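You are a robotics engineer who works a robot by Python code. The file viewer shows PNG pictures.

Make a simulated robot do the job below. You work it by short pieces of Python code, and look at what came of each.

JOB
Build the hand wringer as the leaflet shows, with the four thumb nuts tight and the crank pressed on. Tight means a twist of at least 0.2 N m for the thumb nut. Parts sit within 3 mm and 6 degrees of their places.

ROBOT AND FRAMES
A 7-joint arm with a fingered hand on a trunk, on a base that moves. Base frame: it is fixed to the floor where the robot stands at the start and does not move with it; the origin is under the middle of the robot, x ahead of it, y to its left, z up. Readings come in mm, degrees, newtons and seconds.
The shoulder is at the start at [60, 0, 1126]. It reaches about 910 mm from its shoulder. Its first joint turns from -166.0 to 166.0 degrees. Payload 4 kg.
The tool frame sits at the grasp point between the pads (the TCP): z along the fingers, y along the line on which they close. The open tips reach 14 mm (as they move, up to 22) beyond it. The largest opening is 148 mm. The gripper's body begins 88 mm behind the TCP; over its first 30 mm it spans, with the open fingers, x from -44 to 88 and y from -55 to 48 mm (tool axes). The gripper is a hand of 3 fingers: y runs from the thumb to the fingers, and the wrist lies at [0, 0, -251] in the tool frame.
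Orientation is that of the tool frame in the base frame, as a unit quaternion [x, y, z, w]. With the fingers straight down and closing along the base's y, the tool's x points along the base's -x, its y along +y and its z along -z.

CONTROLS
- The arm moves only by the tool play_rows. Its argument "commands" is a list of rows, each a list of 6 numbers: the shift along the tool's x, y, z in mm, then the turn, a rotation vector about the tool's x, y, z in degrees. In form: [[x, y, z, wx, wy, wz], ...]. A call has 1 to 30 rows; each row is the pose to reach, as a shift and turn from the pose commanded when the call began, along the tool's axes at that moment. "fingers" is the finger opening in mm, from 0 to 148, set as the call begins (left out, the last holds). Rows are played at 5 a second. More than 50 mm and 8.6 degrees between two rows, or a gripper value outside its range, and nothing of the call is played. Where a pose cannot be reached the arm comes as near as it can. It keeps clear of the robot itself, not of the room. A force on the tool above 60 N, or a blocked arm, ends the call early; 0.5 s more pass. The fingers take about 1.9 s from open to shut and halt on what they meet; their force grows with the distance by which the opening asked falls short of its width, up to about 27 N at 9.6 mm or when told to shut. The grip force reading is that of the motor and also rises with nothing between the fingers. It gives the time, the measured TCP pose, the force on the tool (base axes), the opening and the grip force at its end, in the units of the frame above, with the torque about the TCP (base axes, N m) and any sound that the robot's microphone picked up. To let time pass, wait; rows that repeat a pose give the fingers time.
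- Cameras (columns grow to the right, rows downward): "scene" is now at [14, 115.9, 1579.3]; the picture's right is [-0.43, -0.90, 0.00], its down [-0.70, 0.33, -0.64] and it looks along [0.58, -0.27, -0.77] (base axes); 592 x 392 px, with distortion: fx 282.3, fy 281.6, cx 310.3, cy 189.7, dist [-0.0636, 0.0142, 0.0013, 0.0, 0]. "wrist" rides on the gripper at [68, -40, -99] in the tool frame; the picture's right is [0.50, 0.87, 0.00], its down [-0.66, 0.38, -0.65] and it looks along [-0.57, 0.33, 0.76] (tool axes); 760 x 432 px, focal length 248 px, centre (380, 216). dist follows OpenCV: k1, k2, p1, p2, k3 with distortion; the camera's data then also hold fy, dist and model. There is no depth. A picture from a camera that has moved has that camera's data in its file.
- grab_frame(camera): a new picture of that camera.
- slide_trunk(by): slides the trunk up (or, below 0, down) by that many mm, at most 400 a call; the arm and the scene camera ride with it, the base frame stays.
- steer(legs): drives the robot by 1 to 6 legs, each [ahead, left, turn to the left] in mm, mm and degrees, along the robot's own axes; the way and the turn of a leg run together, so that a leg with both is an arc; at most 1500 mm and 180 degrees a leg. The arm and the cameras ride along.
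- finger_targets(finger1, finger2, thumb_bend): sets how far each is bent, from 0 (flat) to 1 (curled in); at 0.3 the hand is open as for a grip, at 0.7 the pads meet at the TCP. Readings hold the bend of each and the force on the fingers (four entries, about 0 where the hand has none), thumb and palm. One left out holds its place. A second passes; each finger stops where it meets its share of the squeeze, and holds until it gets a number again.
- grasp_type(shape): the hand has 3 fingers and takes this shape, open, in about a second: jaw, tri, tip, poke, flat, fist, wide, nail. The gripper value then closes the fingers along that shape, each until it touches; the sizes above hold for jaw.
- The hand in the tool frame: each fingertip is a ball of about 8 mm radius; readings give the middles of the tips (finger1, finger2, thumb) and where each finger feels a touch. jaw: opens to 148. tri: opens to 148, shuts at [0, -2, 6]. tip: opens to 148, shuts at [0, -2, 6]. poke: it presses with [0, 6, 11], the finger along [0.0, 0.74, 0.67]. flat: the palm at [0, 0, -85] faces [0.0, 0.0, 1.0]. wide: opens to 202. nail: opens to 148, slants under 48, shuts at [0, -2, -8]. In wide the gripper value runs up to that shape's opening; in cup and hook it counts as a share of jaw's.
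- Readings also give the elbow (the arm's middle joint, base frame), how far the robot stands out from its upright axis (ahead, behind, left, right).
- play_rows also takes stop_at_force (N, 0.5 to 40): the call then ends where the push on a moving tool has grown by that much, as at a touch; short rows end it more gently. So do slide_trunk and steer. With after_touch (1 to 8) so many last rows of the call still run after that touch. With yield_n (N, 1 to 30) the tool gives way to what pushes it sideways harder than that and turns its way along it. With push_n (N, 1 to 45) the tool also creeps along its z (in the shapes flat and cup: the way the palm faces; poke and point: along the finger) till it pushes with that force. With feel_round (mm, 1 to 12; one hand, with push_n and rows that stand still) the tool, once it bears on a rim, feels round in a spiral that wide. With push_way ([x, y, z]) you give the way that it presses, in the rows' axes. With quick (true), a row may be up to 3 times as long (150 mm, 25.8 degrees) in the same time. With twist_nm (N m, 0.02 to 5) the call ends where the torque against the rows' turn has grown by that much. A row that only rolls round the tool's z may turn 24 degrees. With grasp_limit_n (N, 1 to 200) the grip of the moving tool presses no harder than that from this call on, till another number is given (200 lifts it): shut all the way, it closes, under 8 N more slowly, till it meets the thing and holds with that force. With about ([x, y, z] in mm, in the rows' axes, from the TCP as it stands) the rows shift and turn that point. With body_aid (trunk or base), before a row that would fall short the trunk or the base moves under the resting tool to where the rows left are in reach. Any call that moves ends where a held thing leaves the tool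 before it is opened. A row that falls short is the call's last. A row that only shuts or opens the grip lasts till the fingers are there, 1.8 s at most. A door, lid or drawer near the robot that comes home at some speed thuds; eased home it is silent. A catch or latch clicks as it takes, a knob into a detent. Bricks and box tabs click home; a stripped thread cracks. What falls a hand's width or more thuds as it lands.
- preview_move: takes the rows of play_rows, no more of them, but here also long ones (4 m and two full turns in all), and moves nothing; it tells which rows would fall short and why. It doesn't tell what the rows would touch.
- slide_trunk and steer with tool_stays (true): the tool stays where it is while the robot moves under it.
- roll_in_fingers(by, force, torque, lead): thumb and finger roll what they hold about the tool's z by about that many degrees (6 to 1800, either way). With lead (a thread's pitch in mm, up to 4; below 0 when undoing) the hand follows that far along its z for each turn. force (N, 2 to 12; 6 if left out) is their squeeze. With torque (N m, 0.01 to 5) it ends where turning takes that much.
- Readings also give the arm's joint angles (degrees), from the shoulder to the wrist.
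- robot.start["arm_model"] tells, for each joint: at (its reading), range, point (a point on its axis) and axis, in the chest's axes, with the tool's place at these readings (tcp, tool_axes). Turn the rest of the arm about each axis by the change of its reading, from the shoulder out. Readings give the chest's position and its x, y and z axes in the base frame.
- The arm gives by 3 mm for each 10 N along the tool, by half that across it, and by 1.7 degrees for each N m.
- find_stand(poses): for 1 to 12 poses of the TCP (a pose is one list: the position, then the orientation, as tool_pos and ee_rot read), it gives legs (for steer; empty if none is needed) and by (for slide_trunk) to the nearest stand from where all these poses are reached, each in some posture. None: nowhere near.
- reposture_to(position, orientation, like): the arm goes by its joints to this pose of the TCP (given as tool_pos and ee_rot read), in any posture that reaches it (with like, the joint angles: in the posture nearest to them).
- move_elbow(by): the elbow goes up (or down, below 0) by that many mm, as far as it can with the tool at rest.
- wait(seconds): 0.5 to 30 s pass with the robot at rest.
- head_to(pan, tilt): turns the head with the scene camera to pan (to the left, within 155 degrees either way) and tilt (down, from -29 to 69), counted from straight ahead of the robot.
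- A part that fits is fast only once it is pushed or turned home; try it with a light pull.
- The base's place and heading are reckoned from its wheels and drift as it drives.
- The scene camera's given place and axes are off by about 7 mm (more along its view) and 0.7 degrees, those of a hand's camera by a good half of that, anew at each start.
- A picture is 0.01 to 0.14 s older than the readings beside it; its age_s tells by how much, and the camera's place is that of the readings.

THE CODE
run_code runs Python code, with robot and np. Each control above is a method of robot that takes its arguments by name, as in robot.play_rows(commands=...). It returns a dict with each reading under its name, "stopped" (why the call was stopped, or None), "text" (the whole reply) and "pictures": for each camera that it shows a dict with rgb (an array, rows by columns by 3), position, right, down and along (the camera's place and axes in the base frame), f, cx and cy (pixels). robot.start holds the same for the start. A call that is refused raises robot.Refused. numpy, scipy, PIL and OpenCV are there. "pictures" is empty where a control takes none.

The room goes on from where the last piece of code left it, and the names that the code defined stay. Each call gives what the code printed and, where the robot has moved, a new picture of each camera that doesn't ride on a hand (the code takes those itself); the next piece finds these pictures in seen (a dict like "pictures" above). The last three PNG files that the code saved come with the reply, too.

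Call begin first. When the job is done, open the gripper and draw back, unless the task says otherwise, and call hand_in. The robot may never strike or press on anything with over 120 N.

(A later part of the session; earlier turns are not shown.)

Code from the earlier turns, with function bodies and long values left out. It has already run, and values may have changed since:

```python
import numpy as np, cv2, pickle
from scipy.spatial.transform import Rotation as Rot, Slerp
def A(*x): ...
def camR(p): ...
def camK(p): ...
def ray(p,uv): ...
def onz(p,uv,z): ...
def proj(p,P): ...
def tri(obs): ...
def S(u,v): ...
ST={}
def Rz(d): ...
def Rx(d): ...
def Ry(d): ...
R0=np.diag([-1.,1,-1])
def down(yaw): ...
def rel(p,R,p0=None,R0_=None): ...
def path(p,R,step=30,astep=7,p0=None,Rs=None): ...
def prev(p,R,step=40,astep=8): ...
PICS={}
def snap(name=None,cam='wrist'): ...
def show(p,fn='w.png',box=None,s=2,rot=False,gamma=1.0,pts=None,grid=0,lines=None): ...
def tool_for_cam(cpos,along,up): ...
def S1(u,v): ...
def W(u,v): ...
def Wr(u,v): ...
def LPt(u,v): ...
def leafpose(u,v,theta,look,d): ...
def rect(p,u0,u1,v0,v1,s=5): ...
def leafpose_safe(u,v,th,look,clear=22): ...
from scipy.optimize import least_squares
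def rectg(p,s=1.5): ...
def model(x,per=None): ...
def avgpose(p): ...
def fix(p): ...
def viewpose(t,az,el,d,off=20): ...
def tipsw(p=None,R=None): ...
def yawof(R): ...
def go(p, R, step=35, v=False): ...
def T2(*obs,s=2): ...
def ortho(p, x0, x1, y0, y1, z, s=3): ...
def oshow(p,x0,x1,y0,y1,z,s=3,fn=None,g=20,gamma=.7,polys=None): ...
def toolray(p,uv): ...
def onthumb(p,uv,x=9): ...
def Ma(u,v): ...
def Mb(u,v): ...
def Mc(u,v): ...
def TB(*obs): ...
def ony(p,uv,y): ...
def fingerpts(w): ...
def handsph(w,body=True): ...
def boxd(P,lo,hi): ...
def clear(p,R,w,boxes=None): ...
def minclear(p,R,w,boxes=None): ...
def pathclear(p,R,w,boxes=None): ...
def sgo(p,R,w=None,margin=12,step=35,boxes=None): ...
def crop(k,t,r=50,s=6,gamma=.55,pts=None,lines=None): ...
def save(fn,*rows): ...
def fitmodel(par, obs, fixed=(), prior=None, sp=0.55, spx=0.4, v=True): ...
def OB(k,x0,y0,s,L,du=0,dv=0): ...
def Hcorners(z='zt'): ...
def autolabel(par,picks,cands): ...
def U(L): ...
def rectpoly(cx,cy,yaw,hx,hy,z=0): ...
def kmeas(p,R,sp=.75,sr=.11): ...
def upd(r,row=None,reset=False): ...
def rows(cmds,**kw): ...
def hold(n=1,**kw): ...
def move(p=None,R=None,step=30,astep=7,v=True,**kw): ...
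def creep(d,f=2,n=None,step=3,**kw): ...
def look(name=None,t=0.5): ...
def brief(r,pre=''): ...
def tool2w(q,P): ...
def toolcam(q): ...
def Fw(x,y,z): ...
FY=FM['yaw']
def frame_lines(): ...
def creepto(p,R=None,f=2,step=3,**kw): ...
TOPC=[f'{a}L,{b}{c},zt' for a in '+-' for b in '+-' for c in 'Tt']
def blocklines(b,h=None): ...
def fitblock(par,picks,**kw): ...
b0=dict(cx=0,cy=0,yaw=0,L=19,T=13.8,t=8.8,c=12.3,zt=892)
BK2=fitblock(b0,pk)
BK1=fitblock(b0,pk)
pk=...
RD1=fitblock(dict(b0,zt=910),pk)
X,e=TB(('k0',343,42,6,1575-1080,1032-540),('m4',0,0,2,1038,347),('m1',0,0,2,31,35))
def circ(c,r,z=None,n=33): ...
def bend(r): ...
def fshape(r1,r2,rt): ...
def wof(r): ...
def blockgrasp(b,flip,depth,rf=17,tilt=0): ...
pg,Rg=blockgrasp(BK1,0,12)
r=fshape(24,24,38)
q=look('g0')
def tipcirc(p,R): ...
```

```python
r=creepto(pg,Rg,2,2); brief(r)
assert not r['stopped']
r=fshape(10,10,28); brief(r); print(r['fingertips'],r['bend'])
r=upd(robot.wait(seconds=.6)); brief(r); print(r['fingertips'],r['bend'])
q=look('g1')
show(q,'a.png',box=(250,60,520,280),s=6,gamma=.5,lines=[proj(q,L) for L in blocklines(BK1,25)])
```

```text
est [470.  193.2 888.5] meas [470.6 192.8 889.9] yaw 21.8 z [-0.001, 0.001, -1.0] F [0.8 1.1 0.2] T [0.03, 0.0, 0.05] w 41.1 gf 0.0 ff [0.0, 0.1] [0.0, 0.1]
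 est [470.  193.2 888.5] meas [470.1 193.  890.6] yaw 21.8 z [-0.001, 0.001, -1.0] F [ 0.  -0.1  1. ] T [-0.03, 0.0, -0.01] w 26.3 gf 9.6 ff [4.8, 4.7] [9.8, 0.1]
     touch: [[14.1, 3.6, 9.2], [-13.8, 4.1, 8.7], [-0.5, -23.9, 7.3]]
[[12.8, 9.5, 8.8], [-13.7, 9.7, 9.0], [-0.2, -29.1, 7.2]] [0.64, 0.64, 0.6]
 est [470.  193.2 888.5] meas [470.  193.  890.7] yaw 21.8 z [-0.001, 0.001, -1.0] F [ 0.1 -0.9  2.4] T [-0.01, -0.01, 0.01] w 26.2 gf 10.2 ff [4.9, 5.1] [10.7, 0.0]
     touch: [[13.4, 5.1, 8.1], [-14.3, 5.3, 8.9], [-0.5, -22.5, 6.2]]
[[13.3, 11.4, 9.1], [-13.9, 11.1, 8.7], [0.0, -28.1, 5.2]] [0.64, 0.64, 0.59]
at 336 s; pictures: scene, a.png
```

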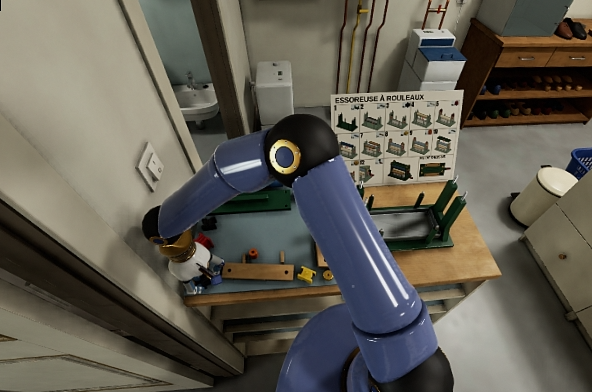

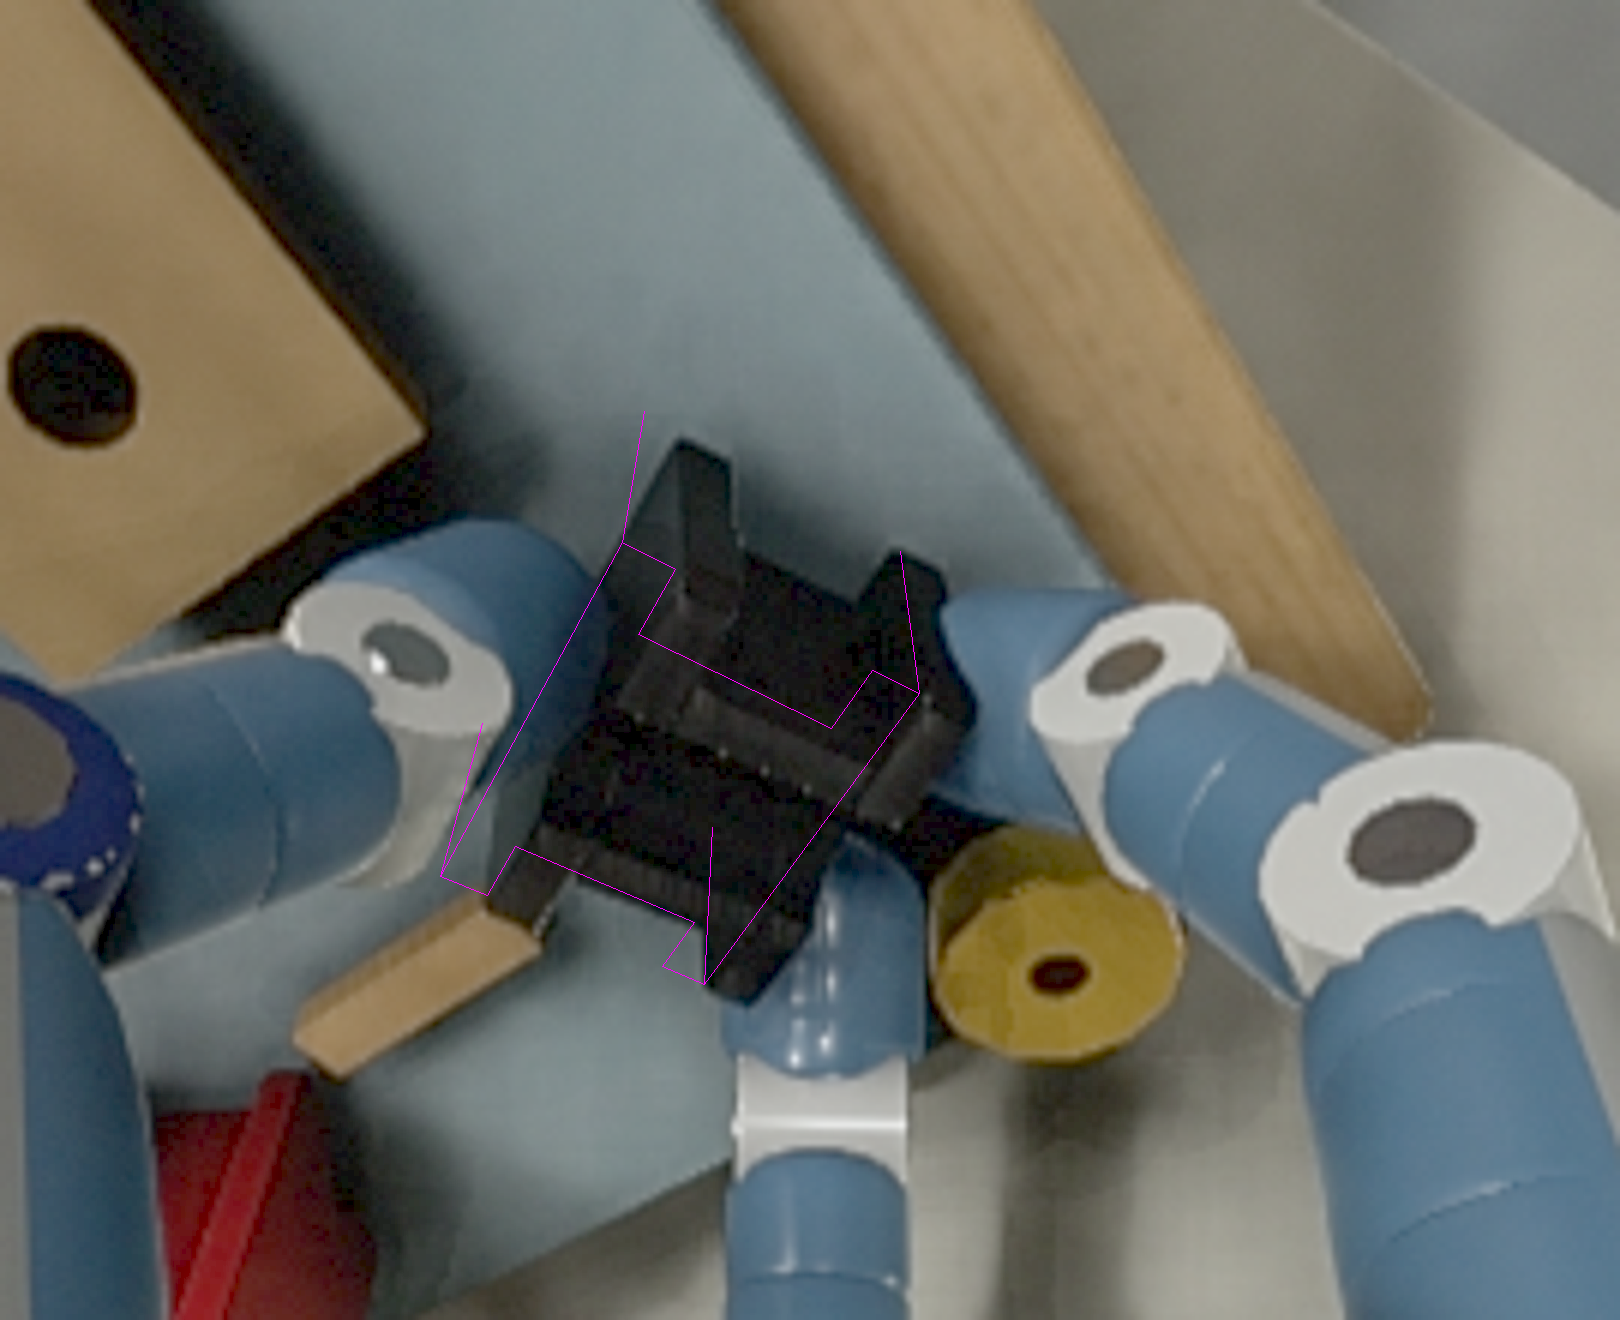

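```python
move(ST['p']+A(0,0,40),step=8,v=False); move(ST['p']+A(0,-40,50),step=15,v=False)
move([600,60,960],down(0),step=20)
q=look('g2'); brief(ST['r']); print(ST['r']['fingertips'])
show(q,'a.png',box=(310,110,450,250),s=10,gamma=.4,grid=10)
```

```text
est [600.4  60.  960.5] meas [601.   60.1 961.1] yaw 0.1 z [0.002, 0.001, -1.0] F [ 0.9 -0.5  0. ] T [0.03, 0.01, 0.04] w 26.2 gf 9.8 ff [5.0, 4.9] [9.8, 0.0]
     touch: [[13.5, 5.7, 8.1], [-13.5, 5.0, 8.7], [-0.1, -22.2, 5.9]]
 est [599.9  60.5 960.5] meas [600.9  60.3 961.2] yaw 0.1 z [0.004, 0.001, -1.0] F [ 0.2  0.2 -0.3] T [0.05, -0.03, 0.0] w 26.2 gf 9.5 ff [4.8, 4.9] [9.8, 0.0]
     touch: [[13.5, 5.5, 7.6], [-14.0, 5.0, 8.8], [0.7, -21.8, 5.7]]
[[13.3, 11.4, 9.1], [-13.9, 11.1, 8.7], [0.0, -27.6, 5.2]]
at 342 s; pictures: scene, a.png
```

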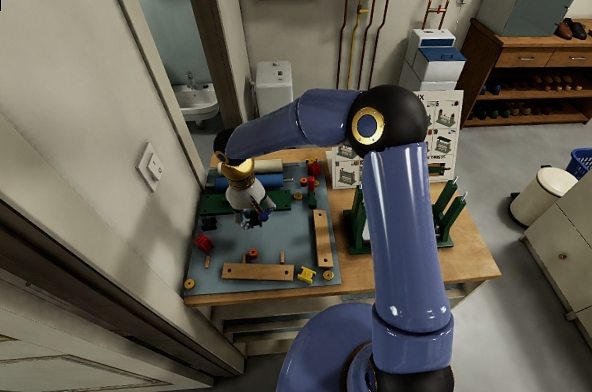

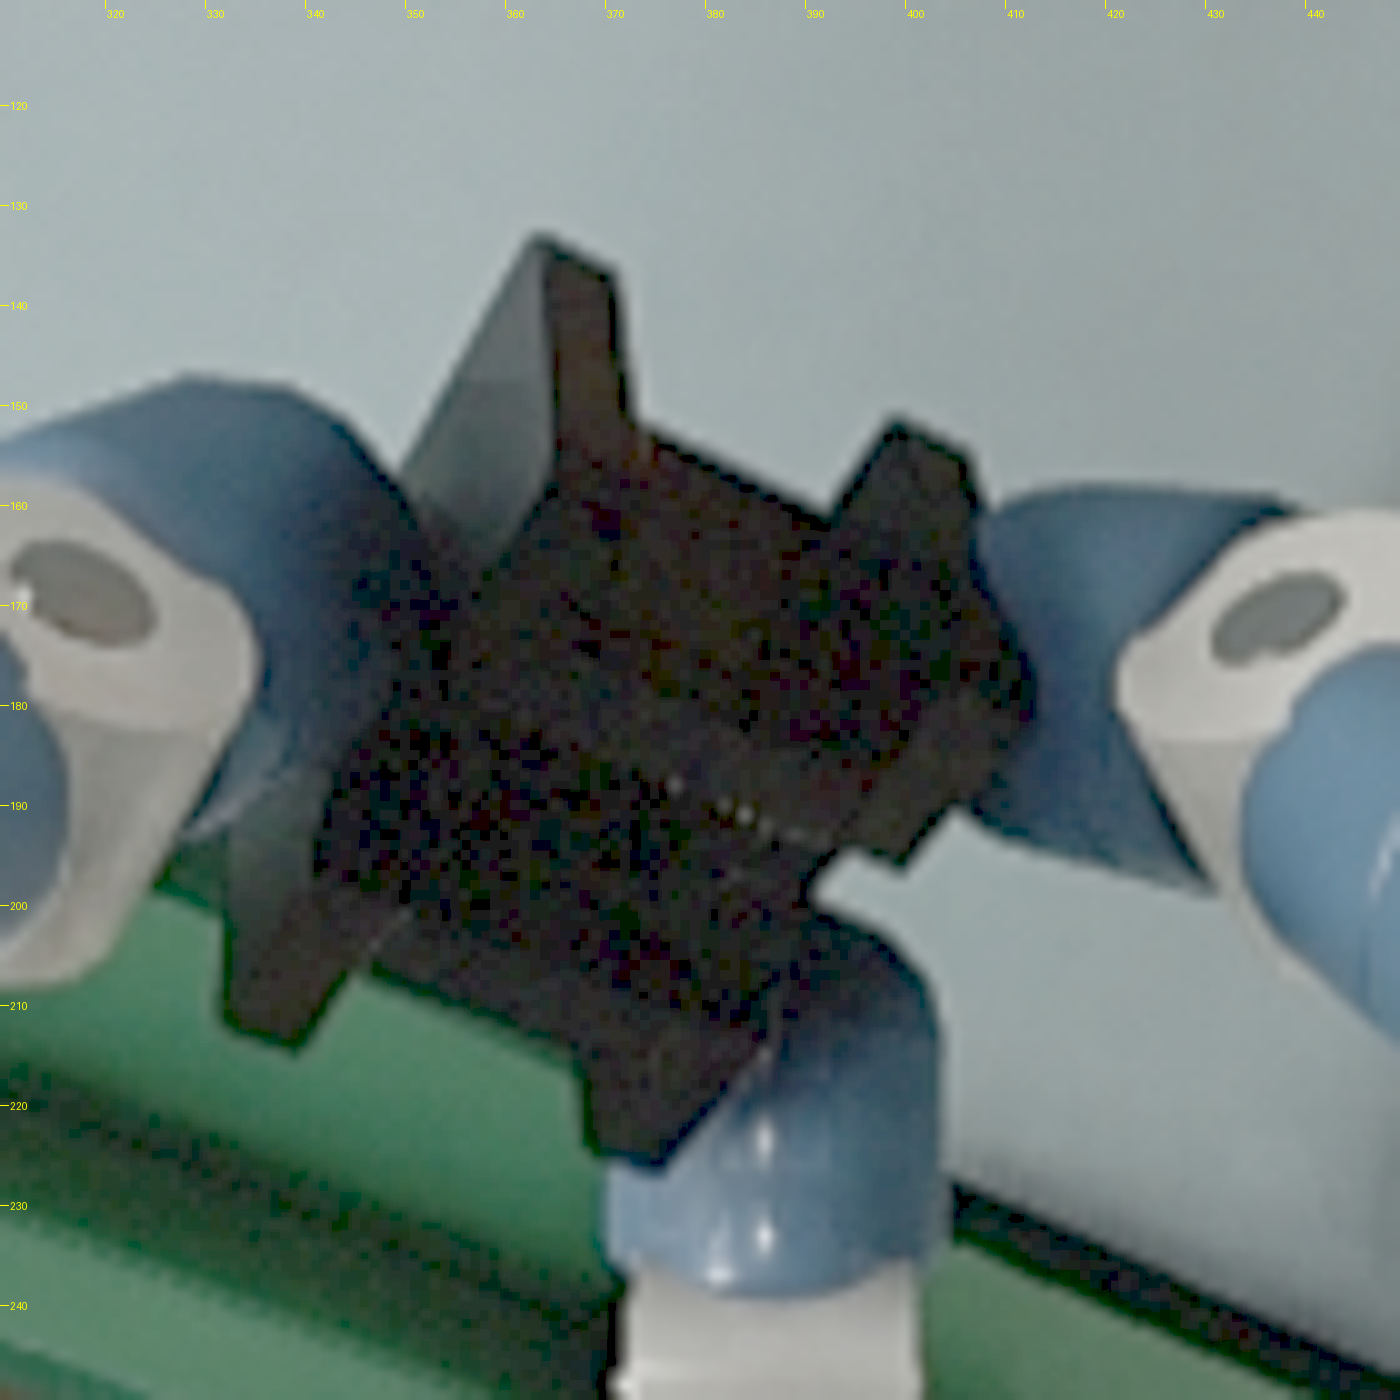

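```python
def fit6(pic,picks,x0,dims,prior=None,spx=.5):
    P=np.array([eval(e,{},dims) for _,e,_ in picks],float); UV=np.array([u for *_,u in picks])
    def res(x):
        Rm=Rot.from_rotvec(x[3:],degrees=True).as_matrix()
        return np.r_[((proj(pic,P@Rm.T+x[:3])-UV)/spx).ravel(),(x-x0)/(prior if prior is not None else np.array([5,5,3,10,10,10]))]
    s=least_squares(res,np.array(x0,float),loss='soft_l1',f_scale=2)
    print('pose',np.round(s.x,2).tolist(),'sd',np.round(np.sqrt(np.diag(np.linalg.inv(s.jac.T@s.jac))),2).tolist()); print('err',np.round(np.linalg.norm(res(s.x)[:2*len(P)].reshape(-1,2),axis=1)*spx,1))
    return s.x
BD=dict(L=18.9,T=13.6,t=8.9,h=25.5,c=12.5,Lb=19.2)
pk=OB('g2',310,110,10,[('-Lb,-T,-h',538,233),('-Lb,-t,-h',615,270),('-Lb,t,-h',895,415),('-Lb,T,-h',968,452),('-c,t,-h',830,522),('-L,-T,0',556,490),('L,-T,0',220,1025),('L,-t,0',298,1052),('L,t,0',592,1155),('L,T,0',662,1170),('-7,T,0',905,875),('-L,T,0',1030,705)])
X=fit6(toolcam(PICS['g2']),pk,A(0,-8.5,4,0,0,0),BD)
```

```text
pose [0.89, -7.35, 3.09, -4.72, -0.3, -0.36] sd [0.28, 0.18, 0.46, 0.49, 0.49, 0.35]
err [0.5 0.6 0.2 0.8 1.6 0.7 0.6 0.8 0.4 1.1 0.4 0.6]
at 342 s; pictures: none, as the robot has not moved
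```

```python
def placepose(X,target,yaw):
    Rb=Rot.from_rotvec(X[3:],degrees=True).as_matrix(); R=Rz(yaw)@Rb.T@R0
    return np.array(target,float)-R@R0@X[:3],R
def heldlines(X,h,q,b=BD):
    Rb=Rot.from_rotvec(X[3:],degrees=True).as_matrix()
    return [q['ap']+(np.array(L)@Rb.T+X[:3])@(q['aR']@R0).T for L in blocklines(dict(b,cx=0,cy=0,yaw=0,zt=0),h)]
SY=124.85
move([600,0,1110],down(0),step=20,v=False)
p,R=placepose(X,Fw(0,SY,1110),FY); move(p,R,step=20,v=False)
p,R=placepose(X,Fw(0,SY,1075),FY); move(p,R,step=10,v=False); look('g3')
p,R=placepose(X,Fw(0,SY,1029+25.5+5),FY); r=creepto(p,R,2,2); brief(r); q=look('g4')
show(q,'a.png',box=(290,60,490,290),s=7,gamma=.5,grid=10,lines=[proj(q,L) for L in frame_lines()+heldlines(X,25.5,q)])
```

```text
est [ 589.9 -217.2 1057. ] meas [ 591.  -216.1 1056.7] yaw -0.7 z [-0.004, 0.082, -0.997] F [-0.4 -0.2 -0.7] T [0.03, -0.02, -0.02] w 25.9 gf 9.7 ff [5.0, 4.8] [9.9, 0.0]
     touch: [[12.8, 5.9, 8.3], [-12.8, 4.7, 8.3], [0.1, -22.2, 5.6]]
at 351 s; pictures: scene, a.png
```

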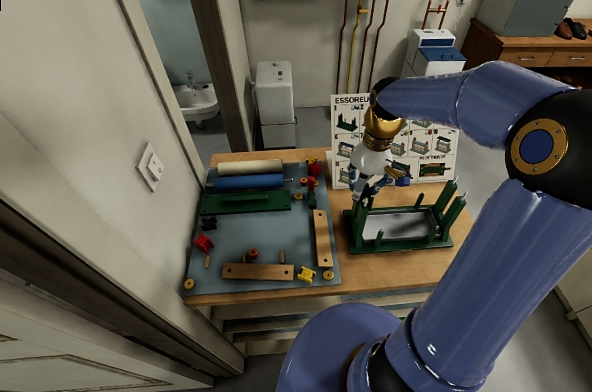

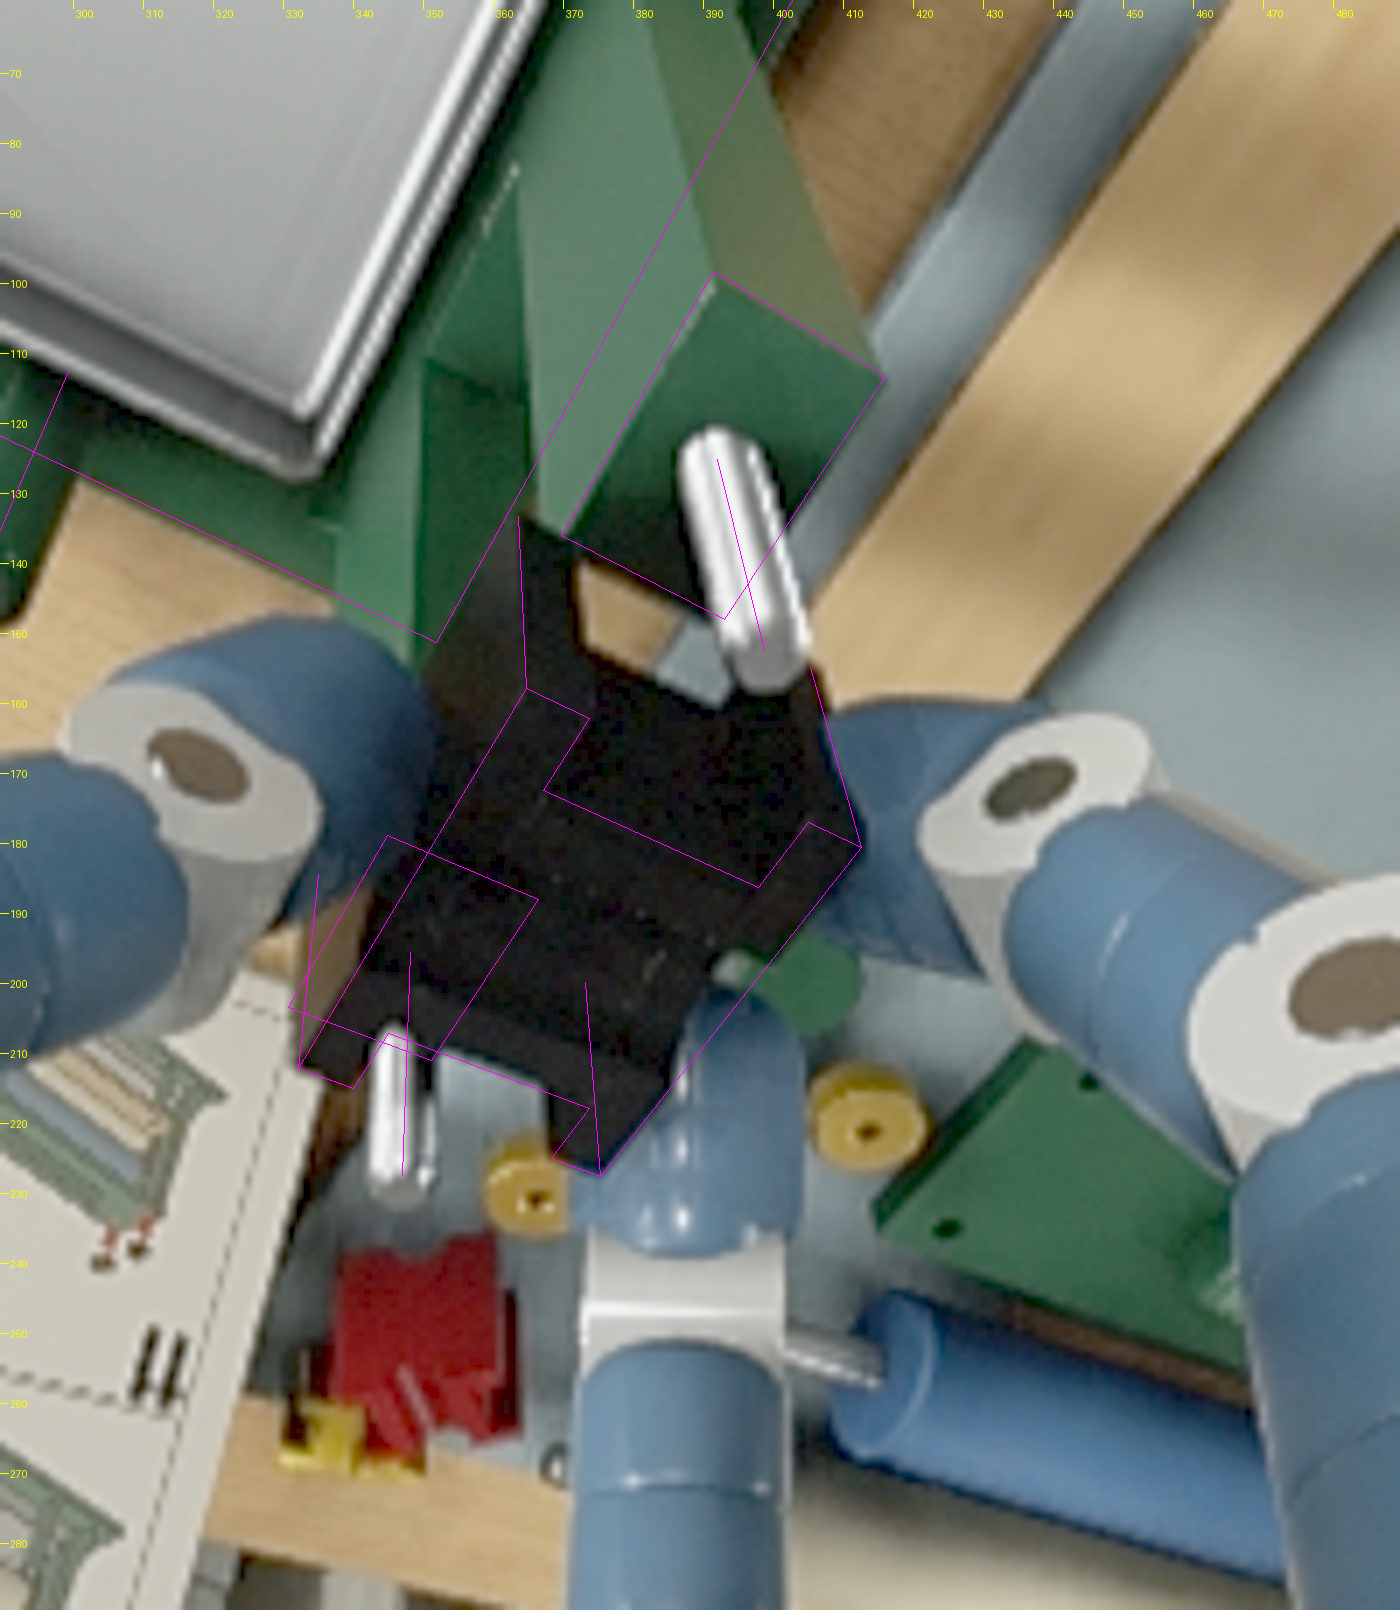

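```python
p,R=placepose(X,Fw(0,SY,1040),FY); r=creepto(p,R,2.5,1); brief(r)
if not r['stopped']:
    p,R=placepose(X,Fw(0,SY,986),FY); r=creepto(p,R,2.5,2); brief(r)
q=look('g5')
show(q,'a.png',box=(250,60,520,400),s=4,gamma=.5,grid=10,lines=[proj(q,L) for L in heldlines(X,25.5,q)])
```

```text
est [ 588.9 -217.2 1041. ] meas [ 589.4 -217.2 1041.1] yaw -0.7 z [-0.005, 0.082, -0.997] F [3.1 0.2 0.5] T [0.02, 0.0, 0.01] w 26.1 gf 10.3 ff [5.0, 5.0] [9.9, 0.0]
     touch: [[11.9, 6.1, 7.7], [-13.1, 5.3, 7.9], [0.1, -21.8, 6.0]] | stopped in row 19: the force on the tool changed by as much as was asked; the commanded pose now lies on the row's line, as far along as the tool got
at 356 s; pictures: scene, a.png
```

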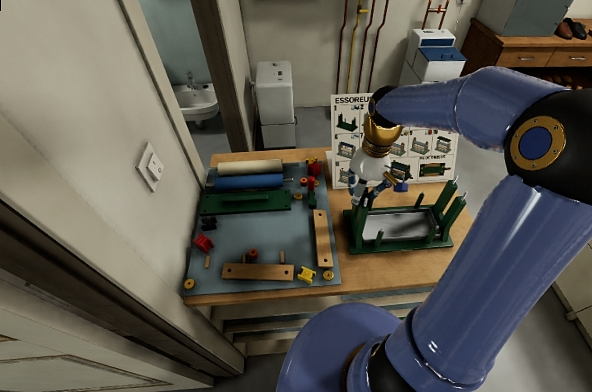

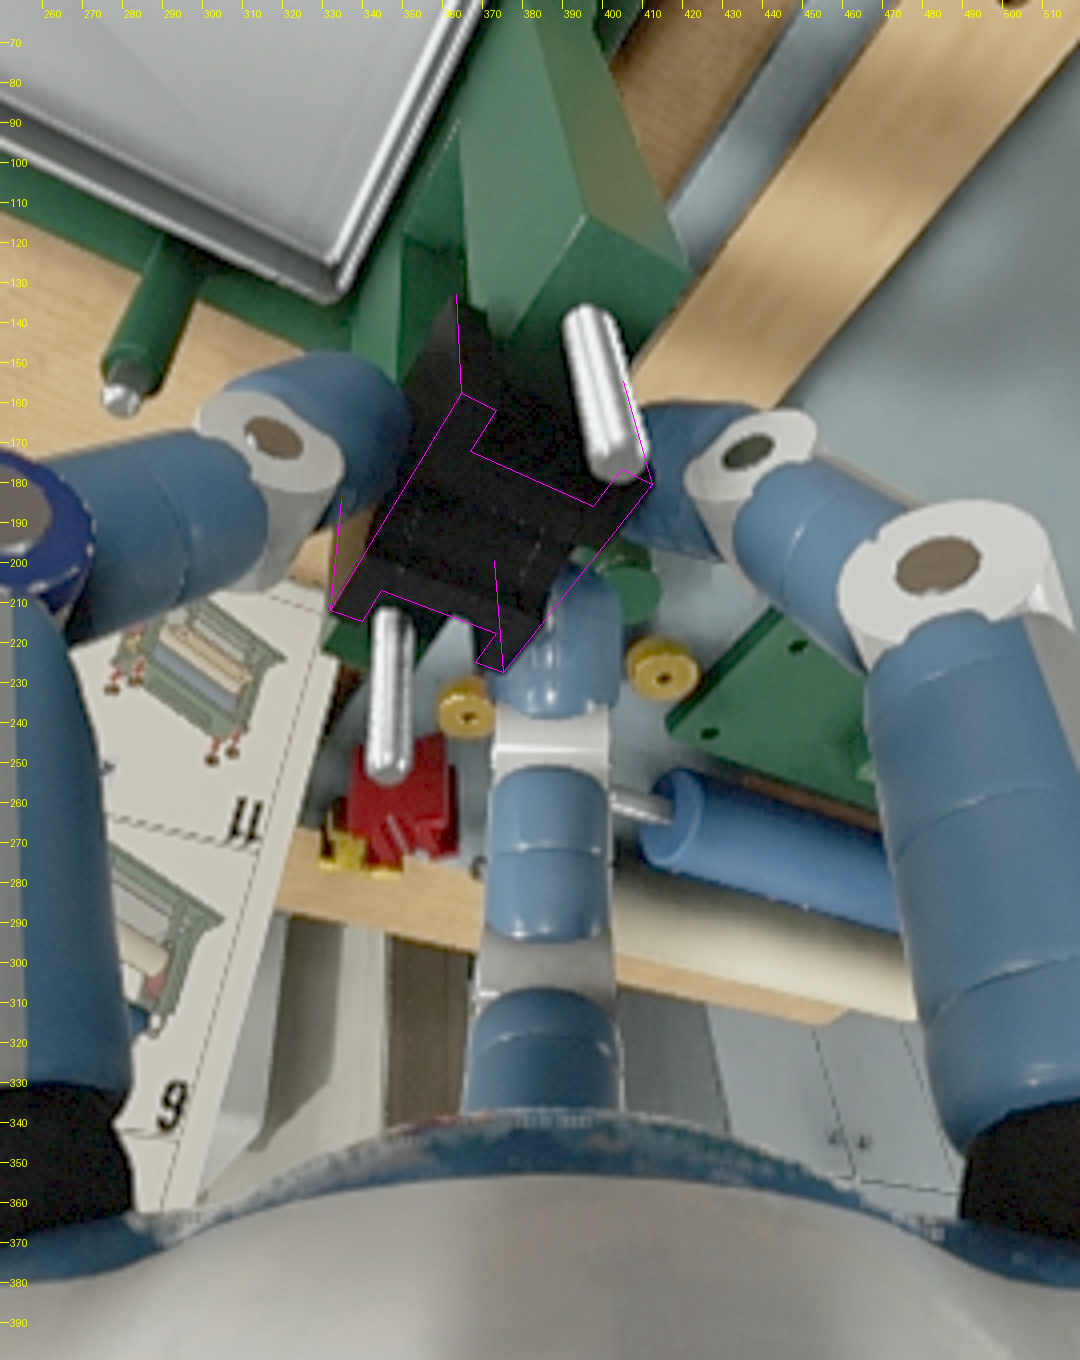

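```python
def meanF(t=.5):
    r=upd(robot.wait(seconds=t)); return np.array(r['mean force'])
def slide_down(zend,fmax=4,gain=.25,seg=15,step=2,F0=A(0,0,0),maxit=25):
    for it in range(maxit):
        F=meanF()-F0
        print('  z %.1f'%ST['p'][2],ST['p'][:2],'F',F)
        if F[2]>fmax: print('  blocked'); return False
        if ST['p'][2]<zend+.6: return True
        lat=F[:2]*gain*(np.abs(F[:2])>.7)
        if lat.any(): move(ST['p']+np.r_[np.clip(lat,-1,1),0],v=False)
        r=creep([0,0,-min(seg,ST['p'][2]-zend)],fmax,step=step)
    return False
ok=slide_down(982); brief(ST['r'])
q=look('g6'); show(q,'a.png',gamma=.5)
```

```text
z 1040.4 [ 588.9 -216.9] F [ 2.4 -0.   0.6]
  z 1025.1 [ 590.1 -217.6] F [-0.1 -0.1 -0.3]
  z 1010.1 [ 589.9 -217.3] F [-0.1  0.1 -0.1]
  z 995.1 [ 590.2 -217.4] F [ 0.4  0.1 -0.8]
  z 982.0 [ 590.4 -217.6] F [-0.2  0.8 -0.6]
 est [ 590.4 -217.6  982. ] meas [ 590.8 -218.2  982.1] yaw -0.8 z [-0.005, 0.081, -0.997] F [-0.2  0.8 -0.6] T [0.01, 0.03, 0.0] w 26.1 gf 9.4 ff [5.2, 4.9] [9.6, 0.0]
     touch: [[12.1, 5.9, 8.5], [-12.7, 6.4, 8.1], [-0.3, -22.2, 5.3]]
at 367 s; pictures: scene, a.png
```

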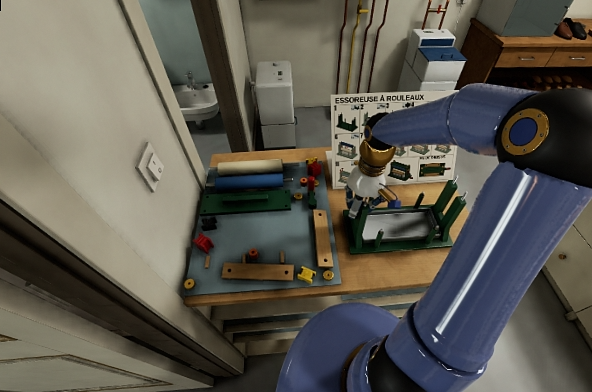

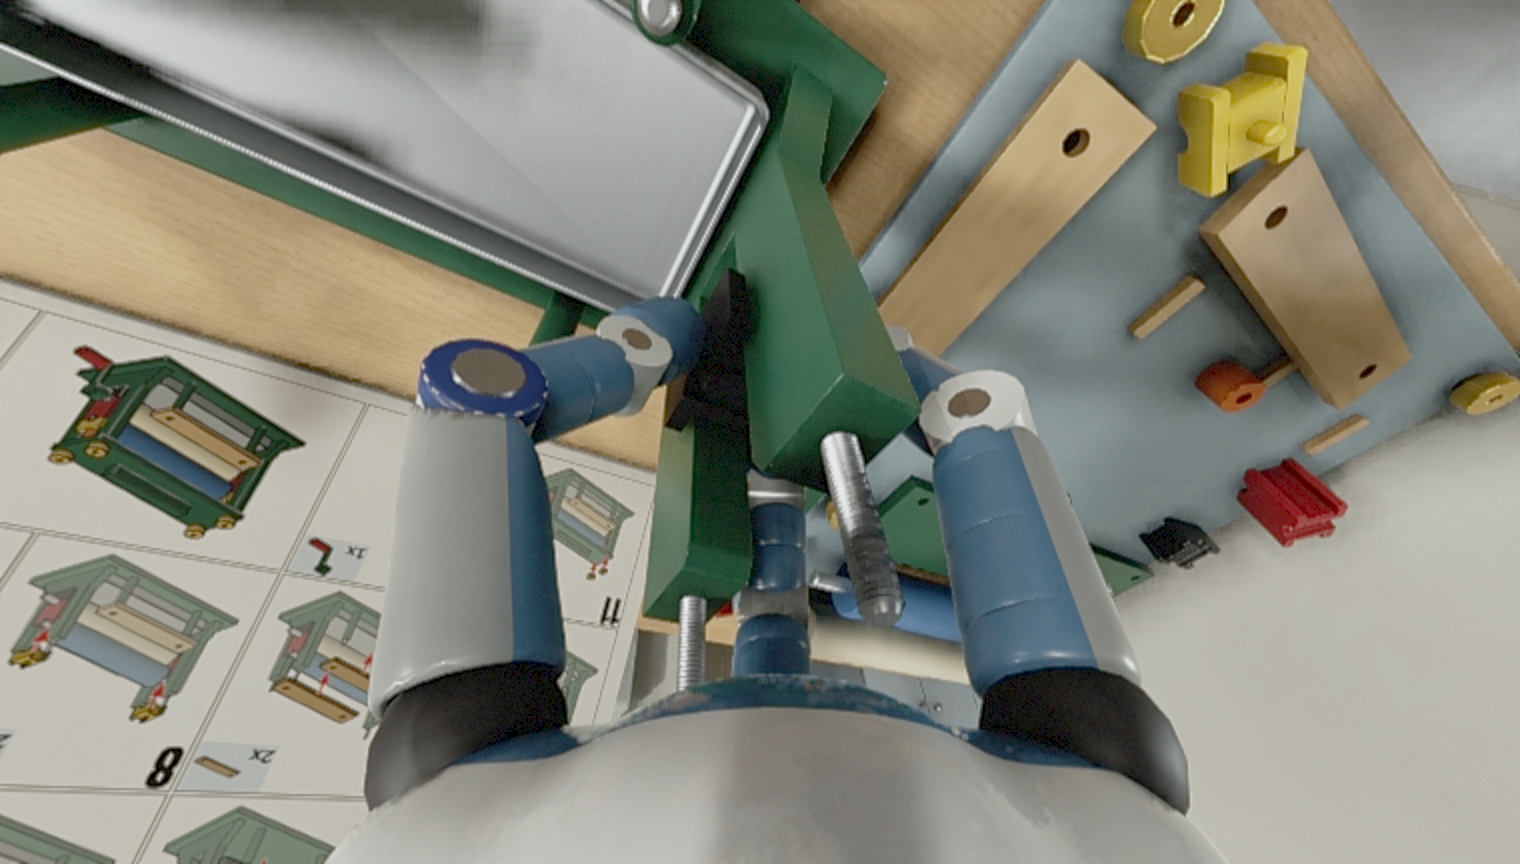

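```python
r=creep([0,0,-6],2,step=1); brief(r)
if r['stopped']: move(ST['p']+A(0,0,1.5),v=False)
r=fshape(23,23,33); brief(r); print(r['fingertips'])
q=look('g7'); show(q,'a.png',gamma=.5)
r=creep([0,0,90],4,step=4); brief(r)
```

```text
est [ 590.6 -217.   981.5] meas [ 590.6 -217.   981.5] yaw -0.9 z [-0.005, 0.08, -0.997] F [ 0.6  1.1 -0.7] T [0.04, 0.03, 0.04] w 26.1 gf 9.6 ff [5.3, 5.0] [9.1, 0.1]
     touch: [[11.3, 6.6, 8.9], [-12.6, 6.1, 7.8], [0.0, -21.6, 5.8]] | stopped in row 3: the force on the tool changed by as much as was asked; the commanded pose now lies on the row's line, as far along as the tool got
 est [ 590.7 -218.1  982.4] meas [ 590.2 -219.3  982.1] yaw -0.9 z [-0.005, 0.081, -0.997] F [-0.1  0.7 -0.1] T [0.0, -0.02, 0.03] w 36.1 gf 0.0 ff [0.1, 0.0] [0.1, 0.1]
[[20.5, 13.0, 7.4], [-20.9, 13.0, 6.4], [-0.2, -34.2, 5.2]]
 est [ 590.  -217.9 1072.5] meas [ 589.1 -216.8 1072.9] yaw -0.8 z [-0.005, 0.08, -0.997] F [-0.2  0.9  0. ] T [0.0, 0.0, 0.02] w 35.4 gf 0.0 ff [0.0, 0.0] [0.1, 0.1]
at 375 s; pictures: scene, a.png
```

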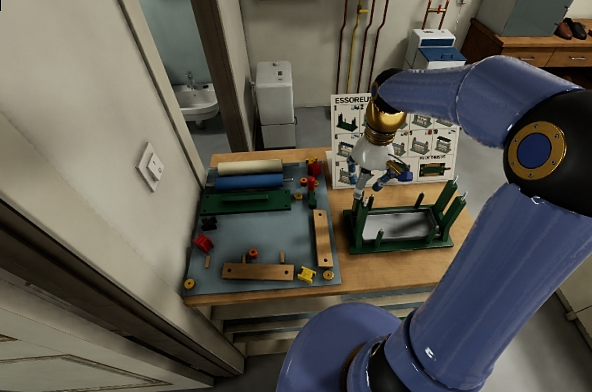

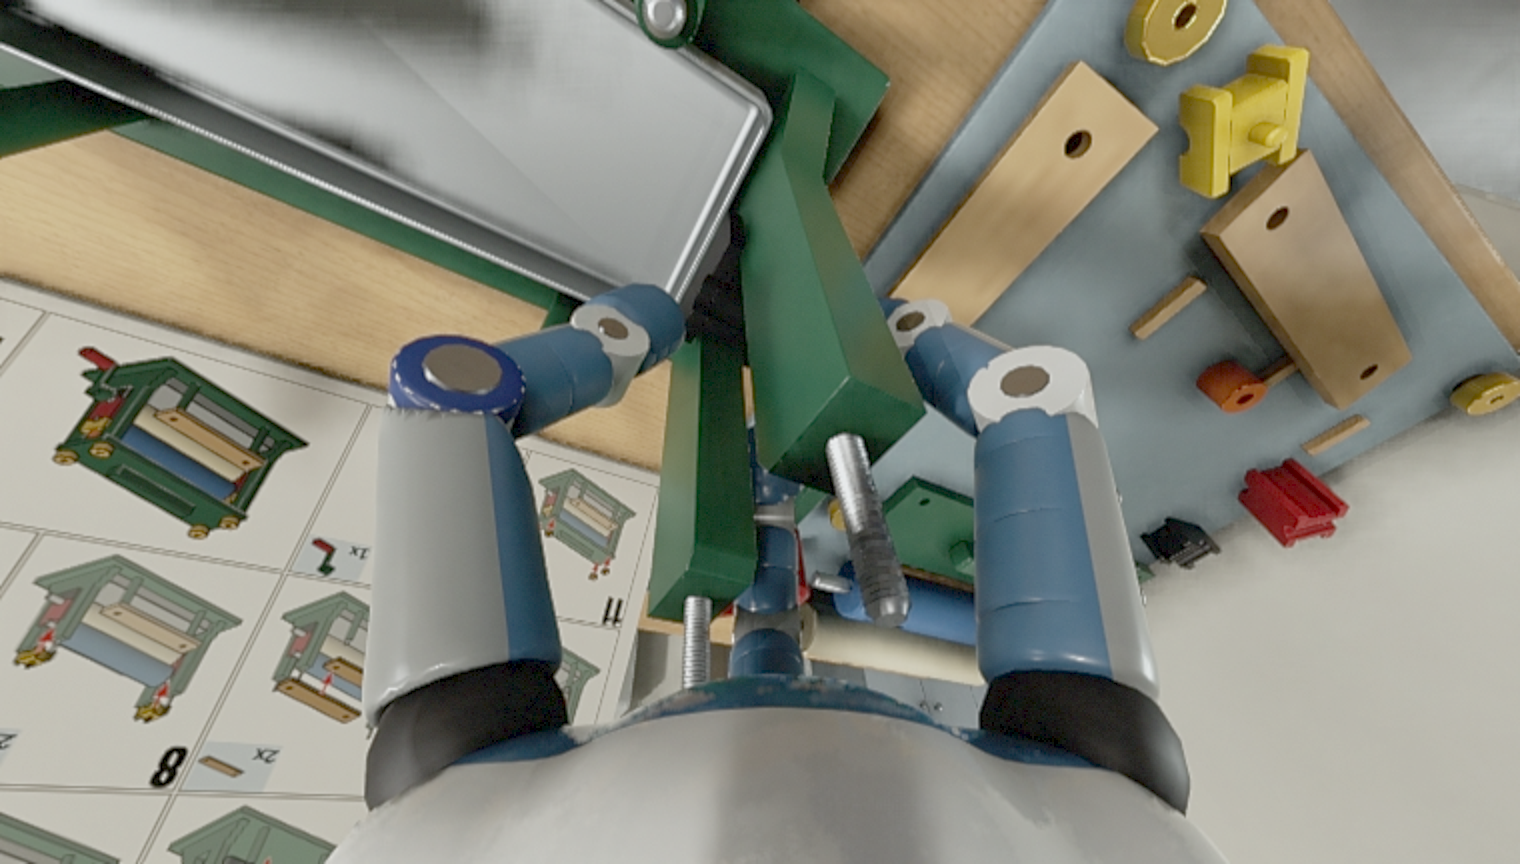

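```python
move(ST['p']+A(0,0,30),v=False); move([600,40,1060],down(40),v=False)
r=fshape(23,23,35.5); print(r['fingertips'])
for t in (7,-7):
    pg,Rg=blockgrasp(BK2,0,11,rf=18,tilt=t); print(t,pg,Rg[:,2],clear(pg,Rg,[30,30,56]))
pg,Rg=[blockgrasp(BK2,0,11,rf=18,tilt=t) for t in (7,-7) if blockgrasp(BK2,0,11,tilt=t)[1][1,2]>0][0]
print(prev(pg+A(0,-40,80),Rg))
sgo(pg+A(0,-40,80),Rg,[30,30,56]); sgo(pg+A(0,0,30),Rg,[30,30,56],margin=5,step=10); q=look('g0'); brief(ST['r']); print(ST['r']['joint angles'],ST['r']['elbow'])
show(q,'a.png',box=(250,60,520,280),s=6,gamma=.5,lines=[proj(q,L) for L in blocklines(BK2,25)+tipcirc(pg,Rg)])
```

```text
[[20.5, 11.9, 6.3], [-20.9, 13.8, 5.8], [0.3, -36.8, 6.9]]
7 [631.1 201.4 889.3] [ 0.  -0.1 -1. ] {'wall': -18.8, 'trimN': 148.7, 'trimF': 100.1, 'switch': -41.8, 'table': 11.9, 'leaflet': 322.3, 'leafback': 320.7, 'frameL': 331.7, 'frameR': 581.4}
-7 [631.3 199.9 889.3] [-0.   0.1 -1. ] {'wall': 10.7, 'trimN': 156.7, 'trimF': 103.1, 'switch': 20.5, 'table': 11.9, 'leaflet': 291.8, 'leafback': 288.4, 'frameL': 303.8, 'frameR': 553.4}
every row is in reach
fingertips at the last pose, as now bent (base frame): [[623.0, 139.0, 962.0], [617.0, 180.0, 967.0], [668.0, 164.0, 964.0]]
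 est [631.2 200.1 919.7] meas [632.2 199.9 920.1] yaw 95.5 z [-0.011, 0.123, -0.992] F [0.3 0.1 0.3] T [0.01, 0.0, 0.0] w 37.6 gf 0.1 ff [0.0, 0.0] [0.1, 0.1]
[-9.9, 62.8, 56.7, 74.6, -49.2, 63.1, -117.5] [500.0, -111.0, 1264.8]
at 383 s; pictures: scene, a.png
```

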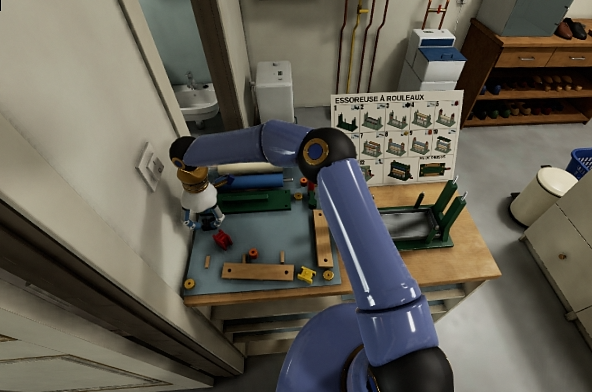

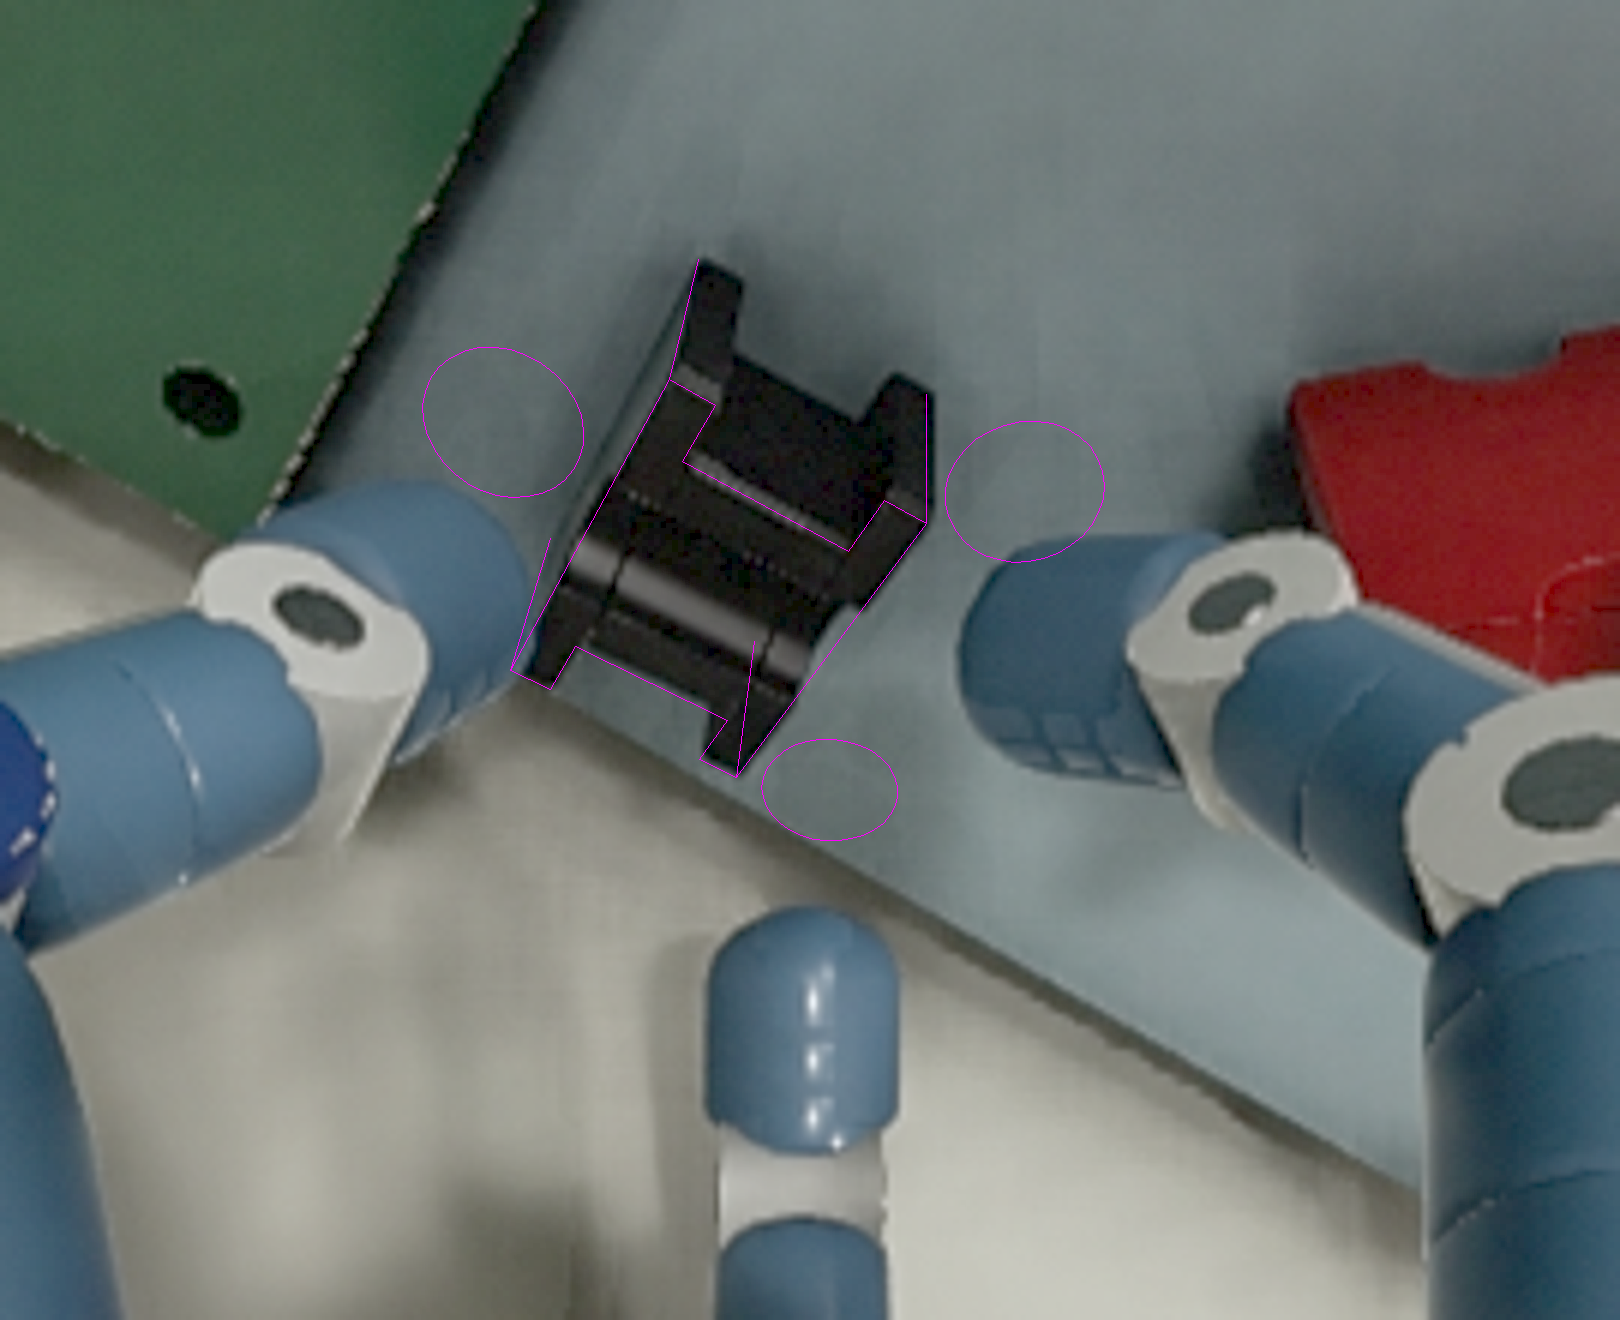

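```python
show(q,'a.png',gamma=.5,lines=[proj(q,L) for L in blocklines(RD1,44)])
sc=snap('s3','scene'); print({k:(v if k!='rgb' else 0) for k,v in sc.items() if k in('position','along')}); print(PICS['s2']['position'],PICS['s2']['along'])
save('b.png',[np.array(show(s,None,box=(150,130,290,300),s=6,grid=10,lines=[proj(s,L) for L in blocklines(RD1,44)])) for s in (PICS['s2'],sc)])
q7=PICS['g7']; show(q7,'c.png',box=(500,150,760,330),s=5,lines=[proj(q7,L) for L in blocklines(RD1,44)])
```

```text
{'position': array([ 159.9,  -50.6, 1579.7]), 'along': array([ 0.6, -0.1, -0.8])}
[ 159.9  -50.6 1580. ] [ 0.6 -0.1 -0.8]
at 383 s; pictures: a.png, b.png, c.png
```

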